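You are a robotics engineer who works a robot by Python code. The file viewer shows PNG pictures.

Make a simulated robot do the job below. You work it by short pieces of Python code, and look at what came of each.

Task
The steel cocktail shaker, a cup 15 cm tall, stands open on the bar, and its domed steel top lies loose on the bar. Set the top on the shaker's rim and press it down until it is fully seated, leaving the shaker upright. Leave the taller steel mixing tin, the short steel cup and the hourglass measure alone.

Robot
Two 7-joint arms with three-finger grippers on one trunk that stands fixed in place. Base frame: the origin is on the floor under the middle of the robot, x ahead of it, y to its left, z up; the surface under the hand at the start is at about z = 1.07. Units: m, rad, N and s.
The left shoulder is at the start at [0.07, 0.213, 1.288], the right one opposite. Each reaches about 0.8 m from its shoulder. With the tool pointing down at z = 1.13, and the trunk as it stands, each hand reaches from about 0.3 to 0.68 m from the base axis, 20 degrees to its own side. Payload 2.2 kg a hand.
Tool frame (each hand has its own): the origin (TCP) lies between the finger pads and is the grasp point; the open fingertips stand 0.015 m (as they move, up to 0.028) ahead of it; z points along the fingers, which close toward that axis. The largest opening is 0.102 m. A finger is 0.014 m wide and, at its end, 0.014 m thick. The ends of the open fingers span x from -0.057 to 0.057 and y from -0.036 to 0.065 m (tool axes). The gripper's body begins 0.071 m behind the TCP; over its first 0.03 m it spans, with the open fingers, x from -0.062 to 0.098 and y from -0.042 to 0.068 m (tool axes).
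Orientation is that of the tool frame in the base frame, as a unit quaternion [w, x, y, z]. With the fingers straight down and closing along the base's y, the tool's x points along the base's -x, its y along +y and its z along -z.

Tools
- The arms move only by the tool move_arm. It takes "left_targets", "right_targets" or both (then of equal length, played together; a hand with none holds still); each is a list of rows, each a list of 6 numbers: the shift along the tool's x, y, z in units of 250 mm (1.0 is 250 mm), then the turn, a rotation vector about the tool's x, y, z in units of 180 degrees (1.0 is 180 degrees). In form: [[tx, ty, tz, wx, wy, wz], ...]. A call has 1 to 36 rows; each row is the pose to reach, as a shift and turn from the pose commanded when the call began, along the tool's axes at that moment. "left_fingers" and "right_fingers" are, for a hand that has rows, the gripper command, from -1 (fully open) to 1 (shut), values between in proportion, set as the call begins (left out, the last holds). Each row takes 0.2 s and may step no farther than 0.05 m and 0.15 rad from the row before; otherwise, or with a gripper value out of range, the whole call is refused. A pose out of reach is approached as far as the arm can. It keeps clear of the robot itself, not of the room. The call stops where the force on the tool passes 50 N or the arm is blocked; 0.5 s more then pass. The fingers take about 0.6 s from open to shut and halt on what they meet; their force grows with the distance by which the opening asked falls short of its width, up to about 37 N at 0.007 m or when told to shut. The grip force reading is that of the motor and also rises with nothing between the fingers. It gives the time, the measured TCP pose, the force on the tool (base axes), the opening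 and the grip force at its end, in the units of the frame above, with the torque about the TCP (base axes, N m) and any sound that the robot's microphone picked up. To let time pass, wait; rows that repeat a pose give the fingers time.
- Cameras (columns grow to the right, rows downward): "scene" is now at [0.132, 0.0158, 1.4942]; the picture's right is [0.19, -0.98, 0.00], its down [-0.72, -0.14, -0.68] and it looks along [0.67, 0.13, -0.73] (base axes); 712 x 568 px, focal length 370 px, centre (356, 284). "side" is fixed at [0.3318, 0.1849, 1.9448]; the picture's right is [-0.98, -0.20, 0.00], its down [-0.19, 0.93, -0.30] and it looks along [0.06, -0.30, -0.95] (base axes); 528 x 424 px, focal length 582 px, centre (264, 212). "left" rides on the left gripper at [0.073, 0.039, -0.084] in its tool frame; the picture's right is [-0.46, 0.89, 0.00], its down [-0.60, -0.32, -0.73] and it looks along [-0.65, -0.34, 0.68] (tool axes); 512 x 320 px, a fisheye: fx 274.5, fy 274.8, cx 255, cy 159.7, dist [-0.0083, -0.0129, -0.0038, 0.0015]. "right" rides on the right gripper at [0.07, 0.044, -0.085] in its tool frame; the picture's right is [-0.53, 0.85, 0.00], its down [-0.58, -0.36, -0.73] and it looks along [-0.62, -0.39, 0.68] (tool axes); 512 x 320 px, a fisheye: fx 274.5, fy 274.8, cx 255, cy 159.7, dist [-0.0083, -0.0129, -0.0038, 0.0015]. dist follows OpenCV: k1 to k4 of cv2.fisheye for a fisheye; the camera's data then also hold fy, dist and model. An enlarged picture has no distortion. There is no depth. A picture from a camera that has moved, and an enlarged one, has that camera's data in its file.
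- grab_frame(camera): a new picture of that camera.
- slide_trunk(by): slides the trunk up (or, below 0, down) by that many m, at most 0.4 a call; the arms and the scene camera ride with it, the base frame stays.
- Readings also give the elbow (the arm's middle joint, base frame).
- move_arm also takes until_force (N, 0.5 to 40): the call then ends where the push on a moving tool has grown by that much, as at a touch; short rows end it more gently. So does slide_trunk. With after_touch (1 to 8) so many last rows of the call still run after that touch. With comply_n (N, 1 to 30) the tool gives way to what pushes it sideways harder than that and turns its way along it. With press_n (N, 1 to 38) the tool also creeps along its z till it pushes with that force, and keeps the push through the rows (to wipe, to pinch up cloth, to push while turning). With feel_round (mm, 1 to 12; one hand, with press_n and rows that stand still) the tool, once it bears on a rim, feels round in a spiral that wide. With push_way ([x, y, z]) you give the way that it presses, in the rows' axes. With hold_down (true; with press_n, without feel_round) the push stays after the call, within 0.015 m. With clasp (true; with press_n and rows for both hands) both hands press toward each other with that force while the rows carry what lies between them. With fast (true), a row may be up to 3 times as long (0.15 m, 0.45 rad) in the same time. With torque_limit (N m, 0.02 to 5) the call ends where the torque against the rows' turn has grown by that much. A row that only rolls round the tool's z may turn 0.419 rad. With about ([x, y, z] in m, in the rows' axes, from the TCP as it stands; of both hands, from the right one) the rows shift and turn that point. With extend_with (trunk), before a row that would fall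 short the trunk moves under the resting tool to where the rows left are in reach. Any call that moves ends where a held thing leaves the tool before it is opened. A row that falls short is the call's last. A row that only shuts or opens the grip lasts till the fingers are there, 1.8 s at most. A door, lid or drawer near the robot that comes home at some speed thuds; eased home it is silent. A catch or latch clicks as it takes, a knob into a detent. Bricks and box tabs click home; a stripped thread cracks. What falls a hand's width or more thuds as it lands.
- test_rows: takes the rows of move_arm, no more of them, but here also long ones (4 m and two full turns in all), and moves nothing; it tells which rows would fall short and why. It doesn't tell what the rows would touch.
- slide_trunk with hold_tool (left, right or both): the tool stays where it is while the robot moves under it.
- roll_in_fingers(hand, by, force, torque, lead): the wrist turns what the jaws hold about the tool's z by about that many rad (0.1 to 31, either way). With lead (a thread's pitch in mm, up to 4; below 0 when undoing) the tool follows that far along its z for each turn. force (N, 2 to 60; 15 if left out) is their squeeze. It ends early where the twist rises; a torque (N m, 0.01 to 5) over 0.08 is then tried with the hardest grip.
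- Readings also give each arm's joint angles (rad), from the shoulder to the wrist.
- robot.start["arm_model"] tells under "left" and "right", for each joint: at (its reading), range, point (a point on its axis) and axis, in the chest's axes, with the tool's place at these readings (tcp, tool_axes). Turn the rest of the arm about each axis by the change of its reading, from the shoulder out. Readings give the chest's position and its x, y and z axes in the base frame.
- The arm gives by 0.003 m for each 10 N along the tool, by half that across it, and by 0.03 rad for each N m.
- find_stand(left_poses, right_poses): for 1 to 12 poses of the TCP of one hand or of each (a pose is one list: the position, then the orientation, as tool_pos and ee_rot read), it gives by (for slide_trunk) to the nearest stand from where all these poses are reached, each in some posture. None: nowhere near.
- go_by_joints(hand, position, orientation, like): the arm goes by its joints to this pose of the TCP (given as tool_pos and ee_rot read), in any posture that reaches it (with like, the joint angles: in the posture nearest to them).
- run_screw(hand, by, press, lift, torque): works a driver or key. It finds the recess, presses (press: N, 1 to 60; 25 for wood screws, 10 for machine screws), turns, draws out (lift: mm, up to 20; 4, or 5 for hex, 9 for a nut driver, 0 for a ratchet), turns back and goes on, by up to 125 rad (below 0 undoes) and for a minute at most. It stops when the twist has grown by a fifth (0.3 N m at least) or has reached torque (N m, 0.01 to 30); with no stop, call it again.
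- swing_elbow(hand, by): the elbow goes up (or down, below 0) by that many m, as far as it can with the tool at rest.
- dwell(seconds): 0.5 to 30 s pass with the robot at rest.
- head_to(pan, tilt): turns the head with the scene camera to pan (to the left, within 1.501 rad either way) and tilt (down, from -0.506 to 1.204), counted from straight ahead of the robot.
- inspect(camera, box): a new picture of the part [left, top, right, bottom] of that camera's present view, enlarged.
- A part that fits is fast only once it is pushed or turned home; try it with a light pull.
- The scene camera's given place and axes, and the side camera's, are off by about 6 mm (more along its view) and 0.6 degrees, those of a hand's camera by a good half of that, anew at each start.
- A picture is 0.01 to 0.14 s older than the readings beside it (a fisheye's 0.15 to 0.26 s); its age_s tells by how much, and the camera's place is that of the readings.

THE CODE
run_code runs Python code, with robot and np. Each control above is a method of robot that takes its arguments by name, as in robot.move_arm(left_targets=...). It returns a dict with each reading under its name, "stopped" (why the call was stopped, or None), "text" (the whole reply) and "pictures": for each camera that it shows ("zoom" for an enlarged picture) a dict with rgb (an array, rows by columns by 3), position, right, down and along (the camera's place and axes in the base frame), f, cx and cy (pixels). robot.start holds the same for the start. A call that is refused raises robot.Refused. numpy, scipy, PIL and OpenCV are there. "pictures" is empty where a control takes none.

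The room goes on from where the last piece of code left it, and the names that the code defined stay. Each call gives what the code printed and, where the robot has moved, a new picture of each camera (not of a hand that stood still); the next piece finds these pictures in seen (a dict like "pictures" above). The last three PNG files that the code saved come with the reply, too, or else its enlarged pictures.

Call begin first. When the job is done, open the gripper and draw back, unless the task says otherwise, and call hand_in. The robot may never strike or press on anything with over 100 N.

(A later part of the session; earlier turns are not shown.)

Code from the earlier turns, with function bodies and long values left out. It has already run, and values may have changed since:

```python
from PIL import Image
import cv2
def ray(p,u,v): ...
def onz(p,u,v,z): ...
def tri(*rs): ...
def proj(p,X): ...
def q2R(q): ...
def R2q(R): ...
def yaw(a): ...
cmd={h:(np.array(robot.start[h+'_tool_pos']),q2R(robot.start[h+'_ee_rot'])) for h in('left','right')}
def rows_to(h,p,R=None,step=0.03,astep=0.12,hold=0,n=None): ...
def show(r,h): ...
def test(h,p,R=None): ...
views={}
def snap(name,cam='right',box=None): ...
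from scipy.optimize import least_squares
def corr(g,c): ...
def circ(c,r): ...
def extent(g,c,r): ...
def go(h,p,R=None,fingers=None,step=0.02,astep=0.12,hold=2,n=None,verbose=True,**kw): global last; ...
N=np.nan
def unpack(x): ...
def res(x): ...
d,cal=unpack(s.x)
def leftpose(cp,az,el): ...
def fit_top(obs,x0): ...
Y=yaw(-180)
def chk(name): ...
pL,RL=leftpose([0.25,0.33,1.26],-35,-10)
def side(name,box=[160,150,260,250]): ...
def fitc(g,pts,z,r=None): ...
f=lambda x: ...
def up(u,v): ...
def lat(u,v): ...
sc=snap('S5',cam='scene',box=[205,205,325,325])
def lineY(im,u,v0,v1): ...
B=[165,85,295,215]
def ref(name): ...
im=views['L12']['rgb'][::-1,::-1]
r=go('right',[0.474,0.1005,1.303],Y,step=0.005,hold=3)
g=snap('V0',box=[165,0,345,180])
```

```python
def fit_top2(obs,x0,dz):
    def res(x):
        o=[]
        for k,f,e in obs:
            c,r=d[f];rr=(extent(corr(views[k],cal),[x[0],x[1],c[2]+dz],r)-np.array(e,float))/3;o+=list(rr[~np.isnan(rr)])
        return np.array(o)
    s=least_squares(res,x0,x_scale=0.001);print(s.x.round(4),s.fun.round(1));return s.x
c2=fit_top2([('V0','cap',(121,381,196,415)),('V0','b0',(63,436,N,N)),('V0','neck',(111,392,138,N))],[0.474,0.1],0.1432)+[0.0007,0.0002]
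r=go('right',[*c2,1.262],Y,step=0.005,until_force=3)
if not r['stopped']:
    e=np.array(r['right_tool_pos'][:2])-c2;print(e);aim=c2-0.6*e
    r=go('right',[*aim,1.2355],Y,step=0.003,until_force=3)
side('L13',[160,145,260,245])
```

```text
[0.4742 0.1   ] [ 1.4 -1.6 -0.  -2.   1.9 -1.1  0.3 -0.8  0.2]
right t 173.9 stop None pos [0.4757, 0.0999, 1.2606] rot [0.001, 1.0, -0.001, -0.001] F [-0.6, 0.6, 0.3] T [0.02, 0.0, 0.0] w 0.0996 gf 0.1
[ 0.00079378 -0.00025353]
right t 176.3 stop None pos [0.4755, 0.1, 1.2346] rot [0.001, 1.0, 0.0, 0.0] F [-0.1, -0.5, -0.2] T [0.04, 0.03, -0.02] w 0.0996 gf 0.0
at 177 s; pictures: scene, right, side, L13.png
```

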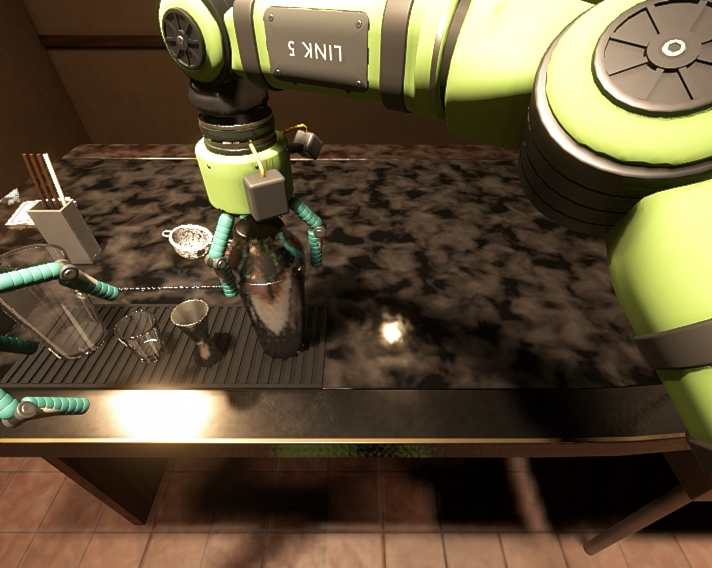

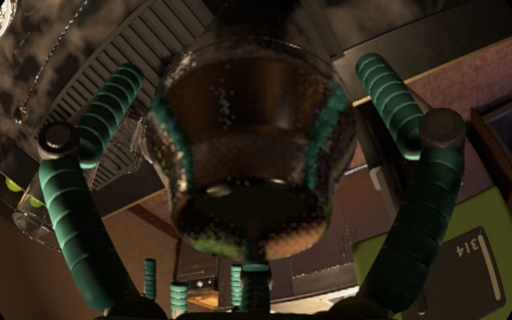

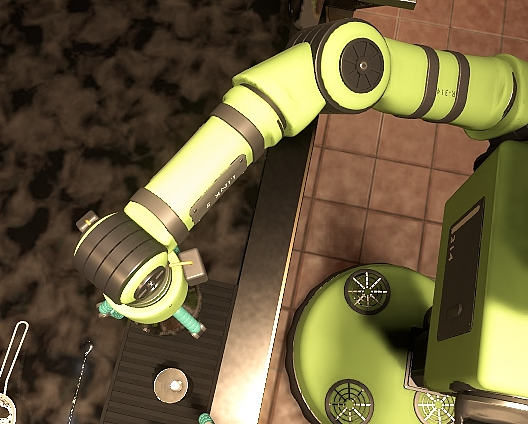

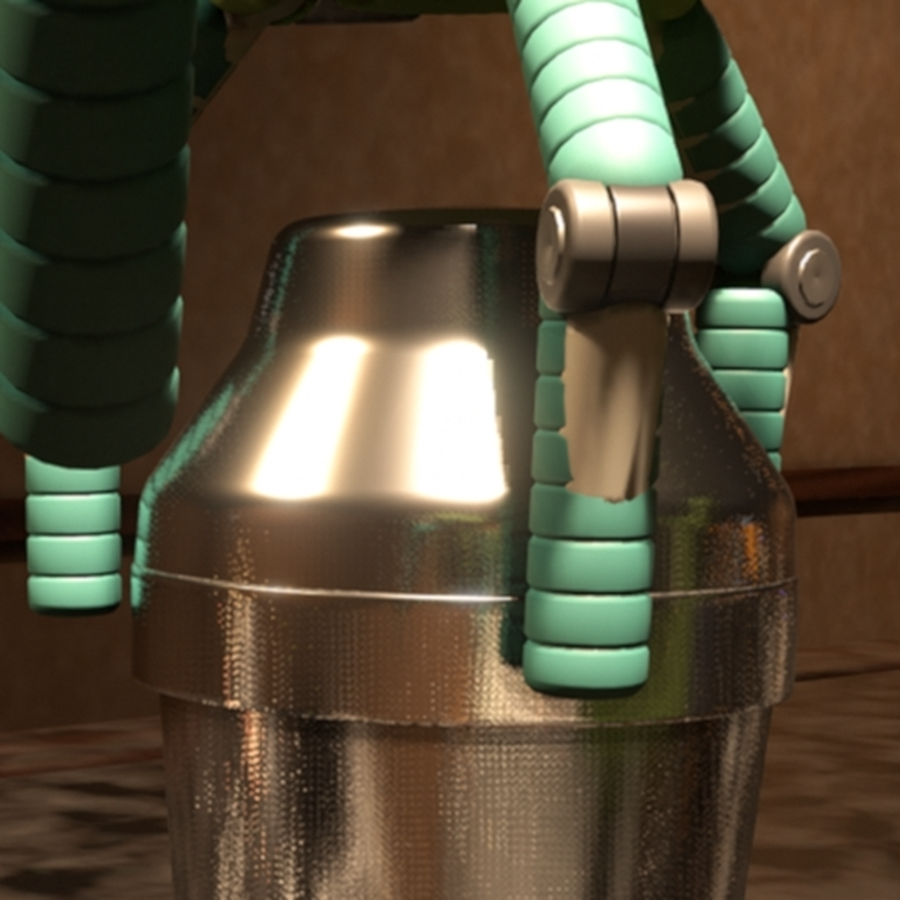

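```python
def base(name):
    g=snap(name,cam='left',box=[150,45,290,215]);return g
base('P0')
d0=robot.dwell(seconds=1);print('F free',d0.get('right_mean force'),d0['right_force'])
r=go('right',[*aim,1.2355],Y,fingers=-0.78,hold=3)
r=go('right',[*aim,1.2355],Y,fingers=-0.71,hold=3)
r=go('right',[*aim,1.2425],Y,step=0.001,hold=3);print([l for l in r['text'].split('\n') if 'heard' in l])
d0=robot.dwell(seconds=1.5);print('F lifted',d0.get('right_mean force'),d0['right_force'],d0['right_tool_pos'])
base('P1')
side('L14',[160,145,260,245])
Image.fromarray(np.hstack([views[k]['rgb'][::-1,::-1] for k in('P0','P1')])).resize((1536,768),Image.LANCZOS).save('P.png')
```

```text
F free [-0.12, 0.02, 0.03] [-0.2, 0.5, 0.0]
right t 179.5 stop None pos [0.4752, 0.0999, 1.235] rot [0.002, 1.0, 0.001, -0.001] F [-1.0, -0.2, 0.6] T [-0.01, 0.04, 0.01] w 0.0888 gf 1.4
right t 180.7 stop None pos [0.474, 0.1001, 1.2357] rot [0.0, 1.0, 0.0, 0.0] F [0.5, -0.5, 3.1] T [-0.01, -0.07, -0.02] w 0.0881 gf 15.5
right t 182.8 stop None pos [0.4754, 0.1, 1.2412] rot [0.0, 1.0, 0.0, -0.001] F [-0.1, -0.7, -2.0] T [0.0, -0.01, 0.01] w 0.0881 gf 15.2
[]
F lifted [0.11, 0.21, -2.35] [-0.3, 0.1, -2.7] [0.4754, 0.1, 1.241]
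at 185 s; pictures: scene, right, side, L14.png, P.png
```

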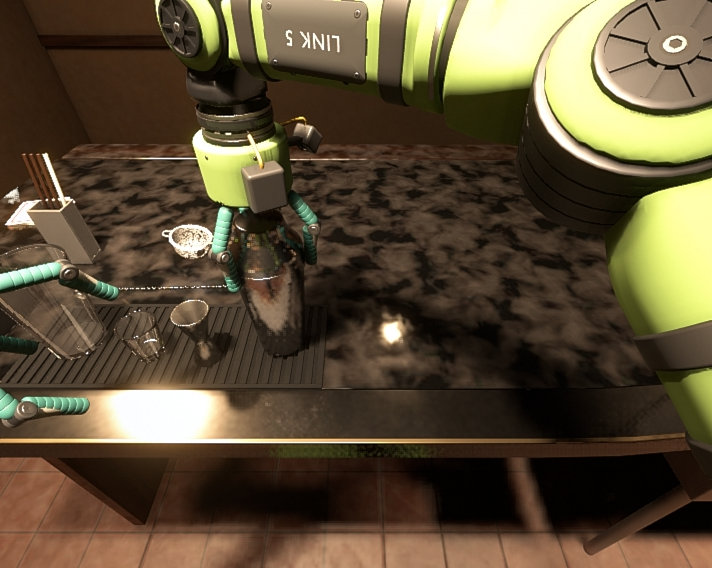

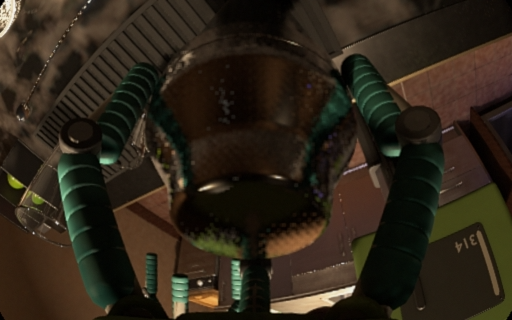

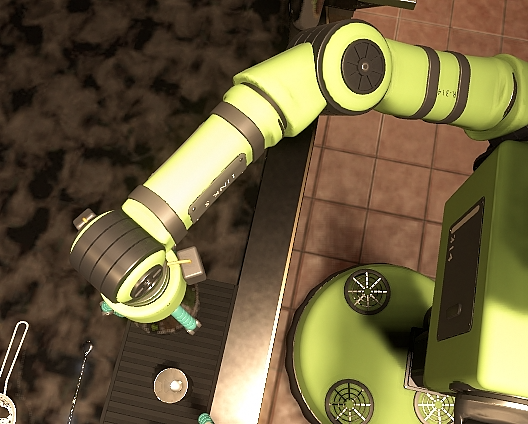

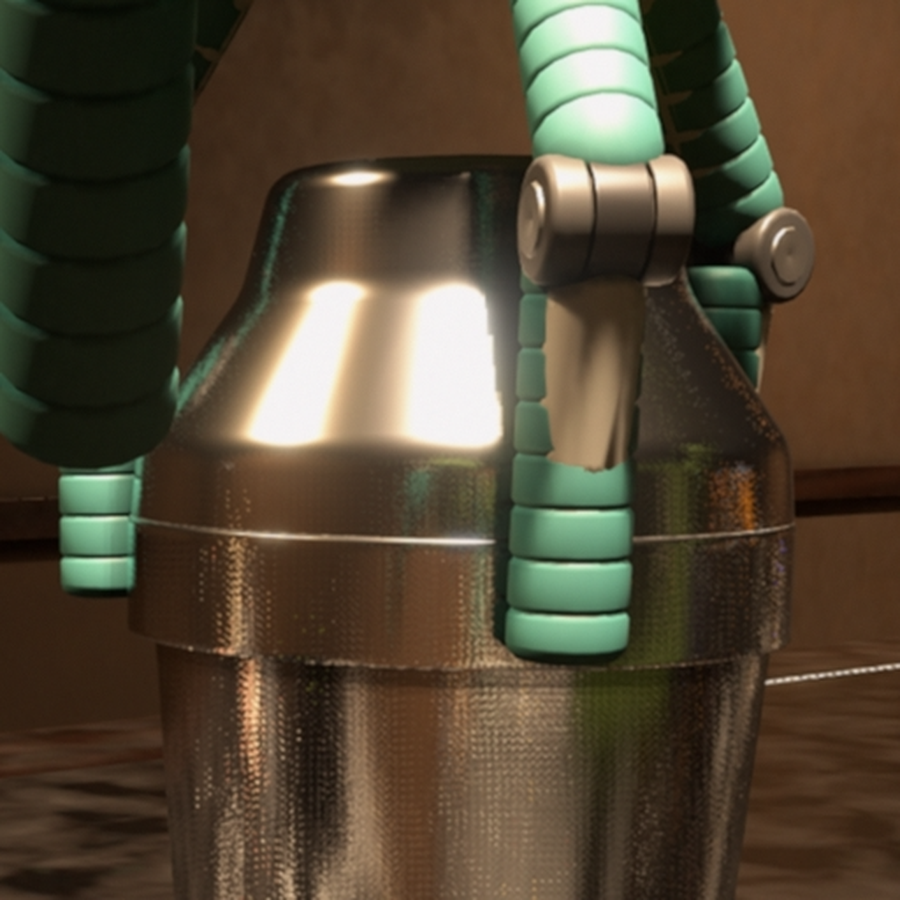

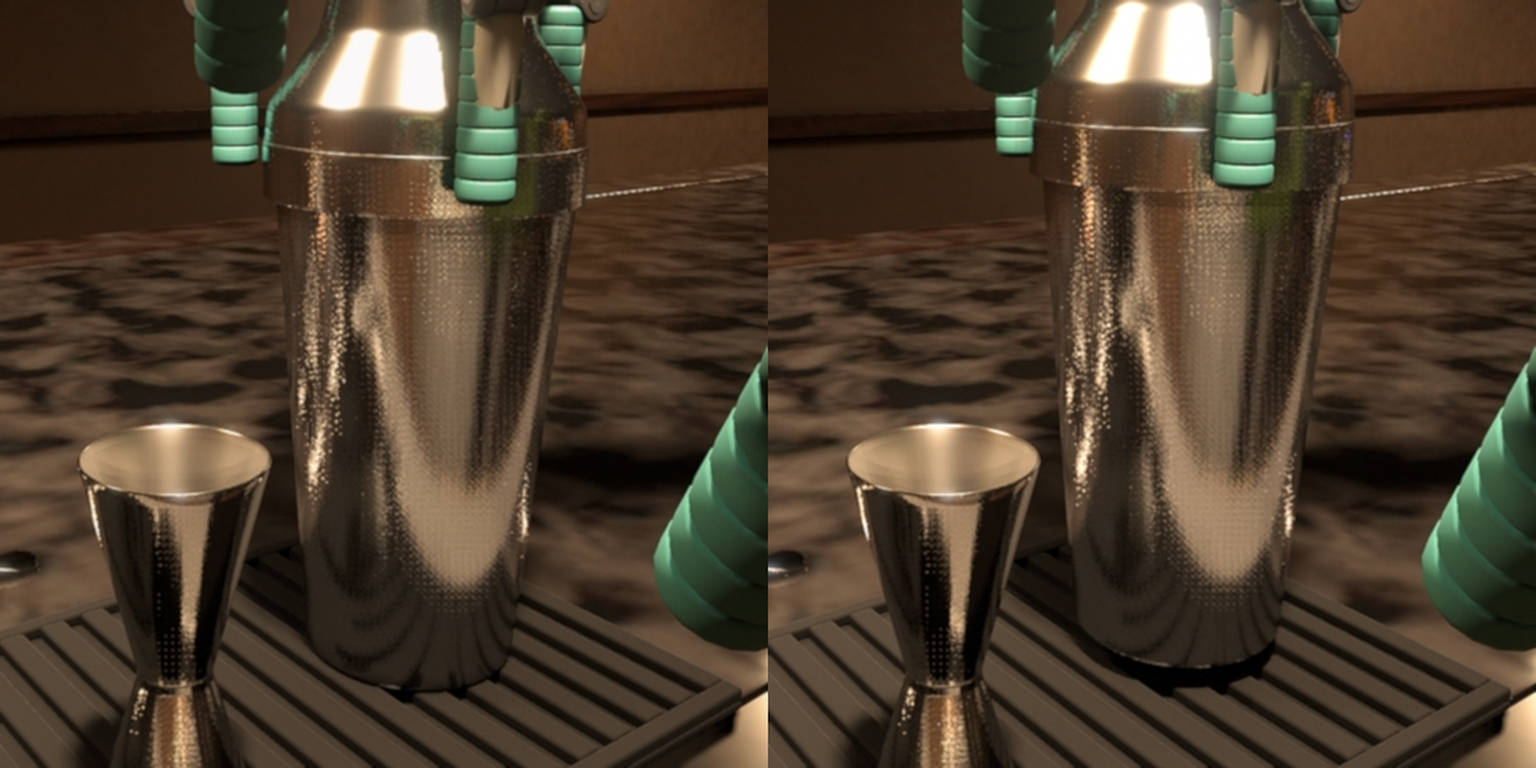

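```python
r=go('right',[*aim,1.231],Y,step=0.001,until_force=4,hold=0,verbose=True)
r=robot.move_arm(right_targets=[[0]*6]*4,right_fingers=-1);show(r,'right')
cmd['right']=(np.array(r['right_tool_pos']),q2R(r['right_ee_rot']))
r=go('right',[0.4745,0.1002,1.262],Y,step=0.004,until_force=3,hold=0)
if not r['stopped']:
    r=go('right',[0.4745,0.1002,1.322],Y,step=0.012)
    r=go('right',[0.4745,0.1002,1.322],Y,fingers=1,hold=5)
    r=go('right',[0.4745,0.1002,1.309],Y,step=0.004,hold=3)
    base('P2')
    side('L15',[160,145,260,245])
```

```text
time: 188.1
left_tool_pos: [0.3451, 0.2581, 1.2323]
left_ee_rot: [0.242, 0.061, 0.957, -0.147]
left_force: [0.0, -0.2, 0.3]
left_wrist_torque: [0.02, -0.01, -0.01]
left_grip_width: 0.0999
left_grip_force: 0.1
left_joint angles: [2.628, 1.625, -2.011, 2.47, 1.861, -1.436, 0.805]
left_elbow: [0.085, 0.5186, 1.2896]
right_tool_pos: [0.4762, 0.0994, 1.2352]
right_ee_rot: [0.001, 1.0, 0.0, -0.001]
right_force: [0.2, -0.6, -2.3]
right_wrist_torque: [0.0, 0.02, 0.01]
right_grip_width: 0.0881
right_grip_force: 15.0
right_joint angles: [2.121, -0.176, -1.88, 0.986, -0.901, 1.569, 1.073]
right_elbow: [0.3212, -0.1329, 1.4314]
right joints allow a turn about the tool's z of: [2.094, -4.189]
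trunk travel left (down, up): [-0.825, 0.115]
chest position: [-0.0001, 0.0001, 1.2868]
chest axes: [[1.0, 0.0, -0.0003], [0.0, 1.0, -0.0001], [0.0003, 0.0001, 1.0]]
head pan, tilt: [0.0, 0.75]
stopped in row 11 (right hand): the force on the tool changed by as much as was asked; the commanded pose now lies on the row's line, as far along as the tool got
right t 188.1 stop stopped in row 11 (right hand): the force on the tool changed by as much as was asked; the commanded pose now lies on the row's line, as far along as the tool got pos [0.4762, 0.0994, 1.2352] rot [0.001, 1.0, 0.0, -0.001] F [0.2, -0.6, -2.3] T [0.0, 0.02, 0.01] w 0.0881 gf 15.0
right t 189.2 stop None pos [0.4762, 0.0994, 1.2351] rot [0.001, 1.0, 0.0, -0.001] F [0.0, 1.1, 0.2] T [-0.01, -0.03, -0.02] w 0.0998 gf 0.1
right t 191.1 stop None pos [0.4745, 0.1022, 1.2605] rot [0.001, 1.0, 0.0, -0.001] F [-0.6, -0.5, -0.1] T [-0.06, 0.01, 0.01] w 0.0998 gf 0.1
right t 192.7 stop None pos [0.4742, 0.1029, 1.3193] rot [0.0, 1.0, 0.0, -0.001] F [0.1, 0.5, 0.0] T [-0.03, -0.02, -0.02] w 0.0998 gf 0.1
right t 194.7 stop None pos [0.4736, 0.1016, 1.3202] rot [0.0, 1.0, 0.0, -0.001] F [-0.3, -0.3, -0.1] T [0.0, -0.01, 0.0] w 0.0 gf 37.0
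right t 196.2 stop None pos [0.4728, 0.1018, 1.3087] rot [0.001, 1.0, 0.0, -0.001] F [0.6, -0.7, -0.1] T [-0.02, 0.0, 0.0] w 0.0 gf 36.6
at 197 s; pictures: scene, right, side, L15.png
```

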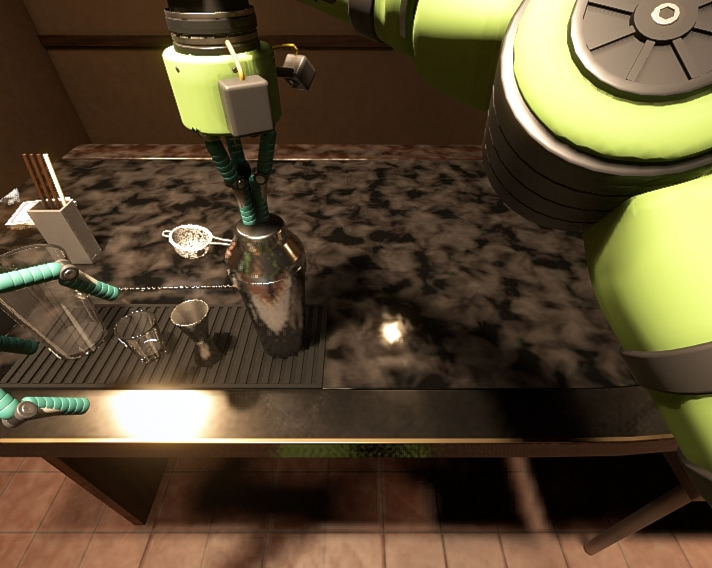

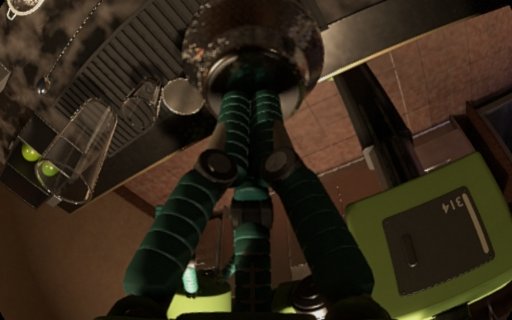

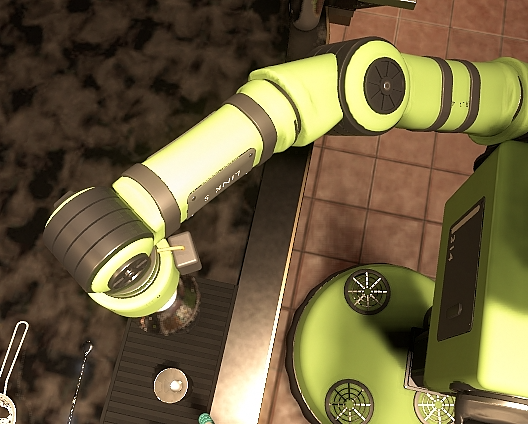

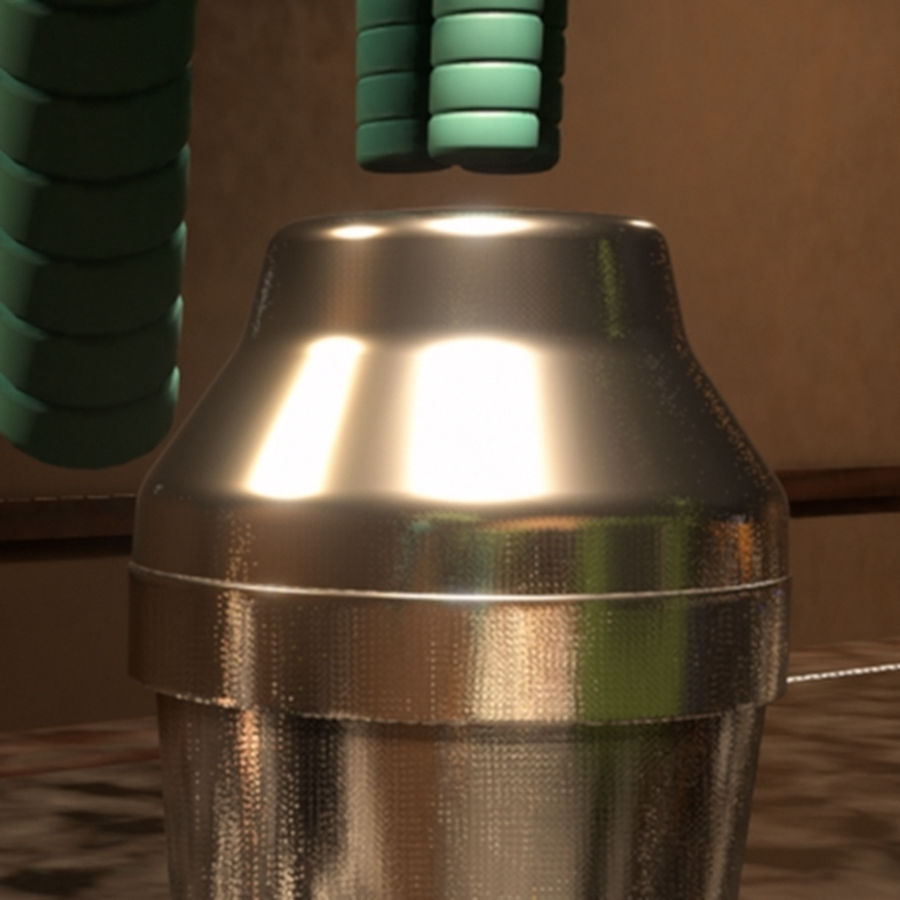

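```python
aim=np.array([0.4755,0.0995])
r=go('right',[*aim,1.308],Y,step=0.002,hold=2)
r=go('right',[*aim,1.296],Y,step=0.001,until_force=3,hold=0,verbose=False)
if r['stopped']:
    r=robot.move_arm(right_targets=[[0]*6]*14,press_n=33);show(r,'right');print(r.get('right_mean force'))
    r=robot.move_arm(right_targets=[[0,0,-0.002*(i+1)/0.25,0,0,0] for i in range(12)]+[[0,0,-0.024/0.25,0,0,0]]*2);show(r,'right')
cmd['right']=(np.array(r['right_tool_pos']),q2R(r['right_ee_rot']))
r=go('right',[0.474,0.098,1.33],Y,step=0.006)
r=go('right',[0.46,-0.04,1.36],Y,step=0.02)
r=go('right',[0.43,-0.16,1.36],Y,fingers=-1,step=0.025)
side('L16',[160,145,260,245])
g=base('P3');Image.fromarray(g['rgb'][::-1,::-1]).resize((900,900),Image.LANCZOS).save('P3.png')
r=go('left',[pL[0],pL[1]+0.03,1.36],RL,step=0.025)
sc=snap('S6',cam='scene',box=[100,195,400,400]);Image.fromarray(sc['rgb']).save('S6.png')
```

```text
right t 197.9 stop None pos [0.4746, 0.1022, 1.3072] rot [0.0, 1.0, 0.0, -0.001] F [0.0, -0.4, -0.5] T [-0.01, -0.03, -0.01] w 0.0 gf 36.8
time: 200.1
left_tool_pos: [0.3448, 0.258, 1.2324]
left_ee_rot: [0.242, 0.061, 0.957, -0.146]
left_force: [-0.3, -1.2, -0.1]
left_wrist_torque: [0.03, 0.02, -0.01]
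left_grip_width: 0.0999
left_grip_force: 0.1
left_joint angles: [2.628, 1.625, -2.011, 2.47, 1.861, -1.436, 0.805]
left_elbow: [0.085, 0.5186, 1.2896]
right_tool_pos: [0.4754, 0.1007, 1.3036]
right_ee_rot: [0.0, 1.0, 0.0, -0.001]
right_force: [-0.3, -0.4, 0.0]
right_wrist_torque: [0.02, -0.01, 0.03]
right_grip_width: 0.0
right_grip_force: 37.2
right_joint angles: [2.189, -0.255, -1.822, 0.73, -0.874, 1.763, 0.976]
right_elbow: [0.3068, -0.11, 1.4446]
right joints allow a turn about the tool's z of: [2.094, -4.014]
trunk travel left (down, up): [-0.825, 0.115]
chest position: [-0.0005, 0.0, 1.2868]
chest axes: [[1.0, 0.0, 0.0], [0.0, 1.0, 0.0], [0.0, 0.0, 1.0]]
head pan, tilt: [0.0, 0.75]
stopped in row 8 (right hand): the force on the tool changed by as much as was asked; the commanded pose now lies on the row's line, as far along as the tool got
right t 203.1 stop None pos [0.4738, 0.0999, 1.3041] rot [-0.005, 1.0, -0.001, 0.008] F [3.5, 0.6, 34.0] T [0.08, -0.13, 0.05] w 0.0 gf 33.5
[3.24, 1.28, 28.47]
right t 205.6 stop stopped in row 11 (right hand): the held thing left the tool; the commanded pose is now the measured one pos [0.4742, 0.1013, 1.305] rot [0.002, 1.0, 0.0, 0.0] F [-0.3, -0.4, 1.0] T [0.0, 0.0, 0.01] w 0.0 gf 37.2
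right t 207.1 stop None pos [0.4762, 0.0998, 1.3296] rot [0.002, 1.0, 0.001, 0.0] F [0.6, 0.6, -0.1] T [-0.01, -0.01, -0.03] w 0.0 gf 36.9
right t 209.5 stop None pos [0.462, -0.0396, 1.3595] rot [0.002, 1.0, 0.0, 0.0] F [0.5, 0.7, 0.2] T [-0.01, 0.0, 0.0] w 0.0 gf 37.3
right t 211.2 stop None pos [0.429, -0.159, 1.358] rot [0.001, 1.0, 0.001, 0.001] F [0.0, 1.6, -0.4] T [-0.02, -0.05, 0.0] w 0.0999 gf 0.1
left t 213.9 stop None pos [0.3441, 0.2893, 1.362] rot [0.241, 0.062, 0.957, -0.147] F [-0.7, -0.8, 0.5] T [0.01, 0.02, -0.02] w 0.0999 gf 0.1
at 214 s; pictures: scene, right, left, side, L16.png, P3.png, S6.png
```

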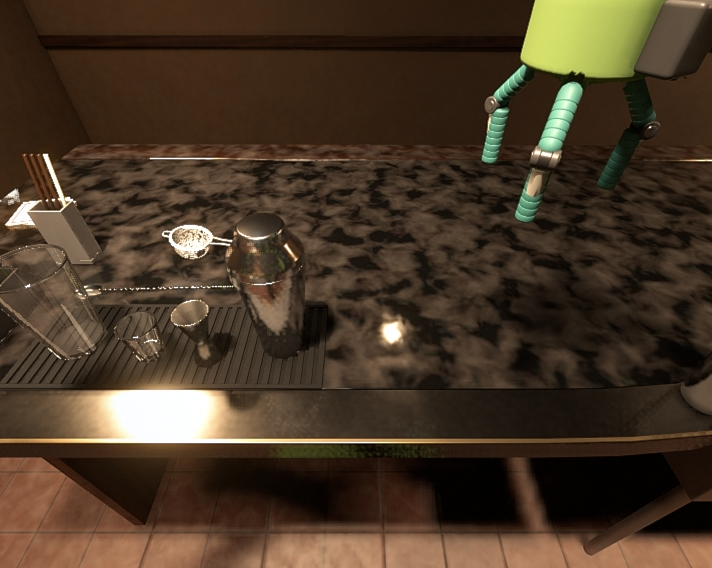

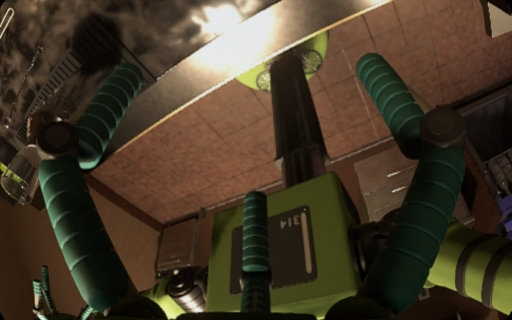

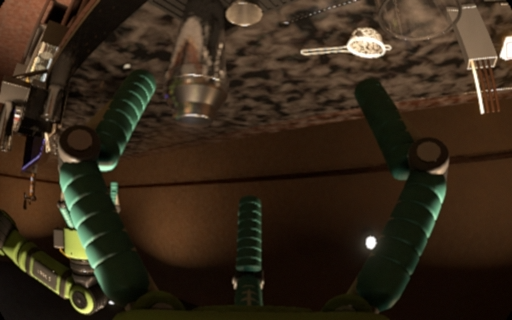

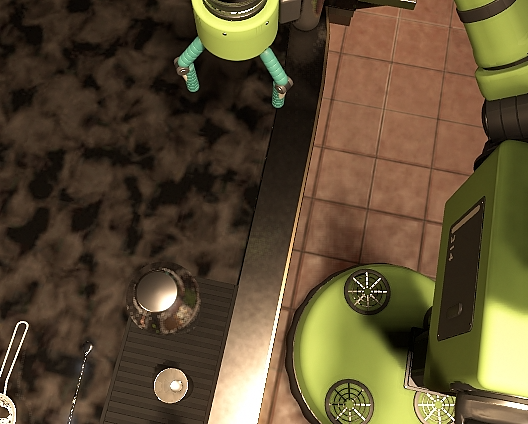

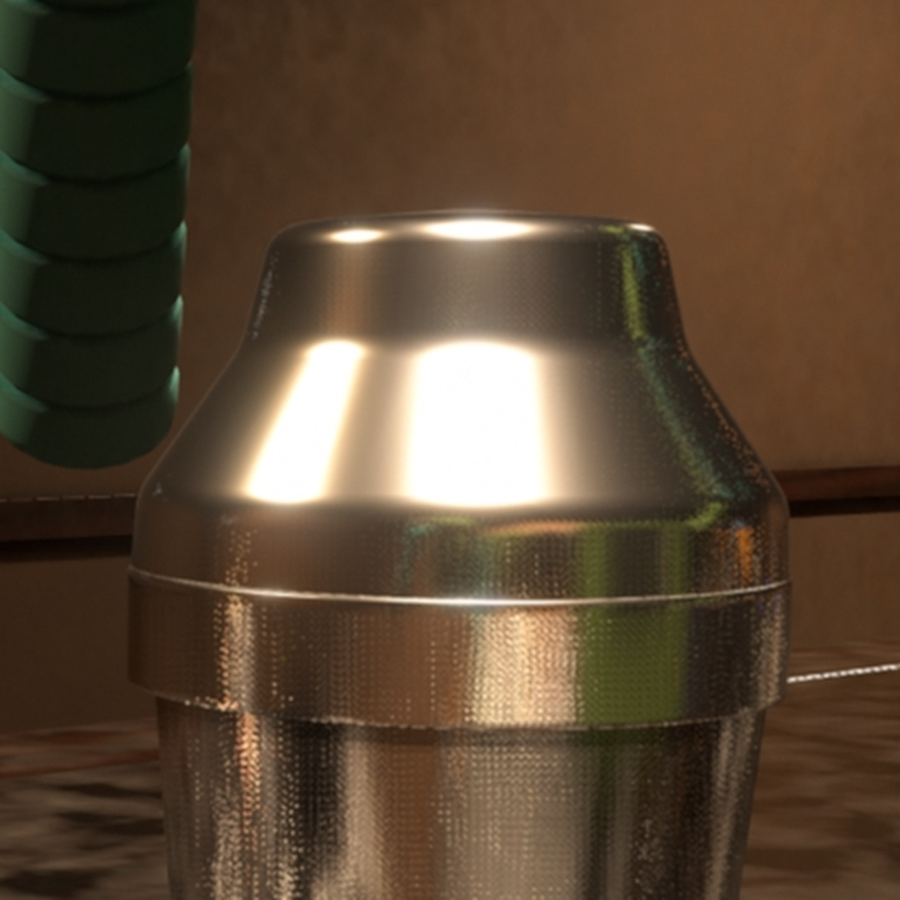

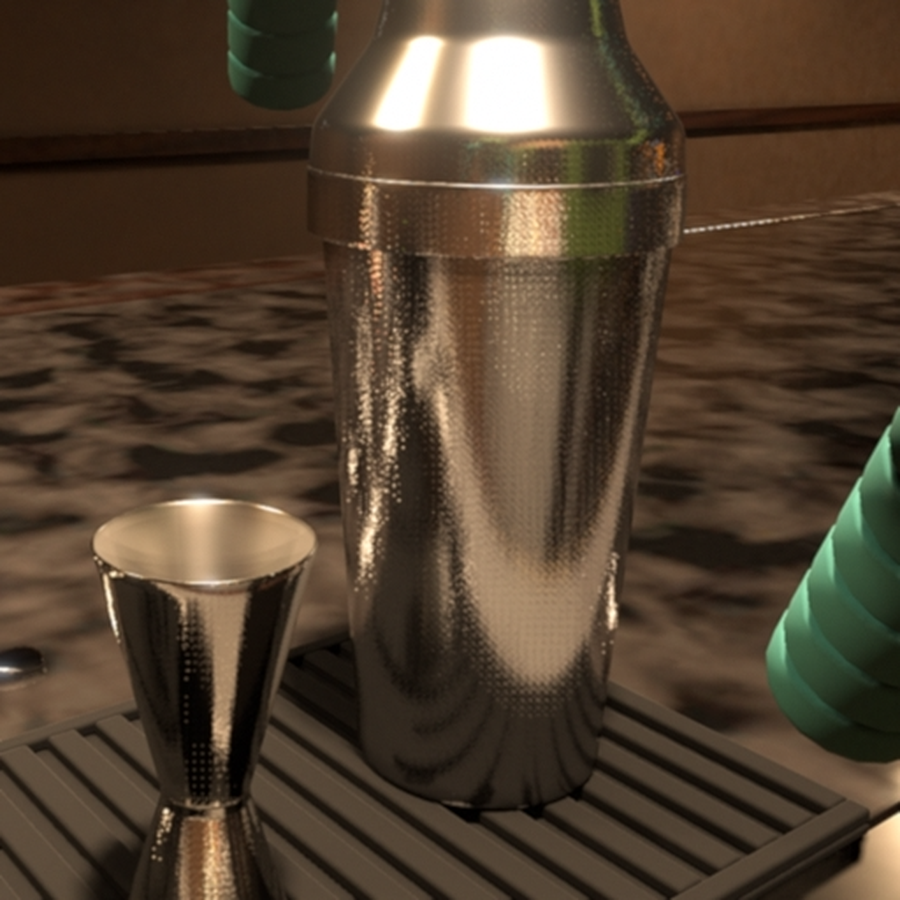

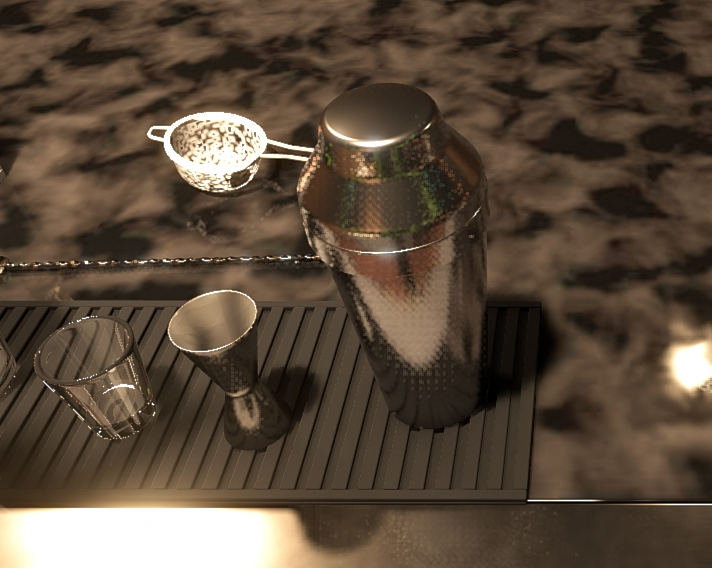

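Request:
hand_in()

```text
Handed in.
```

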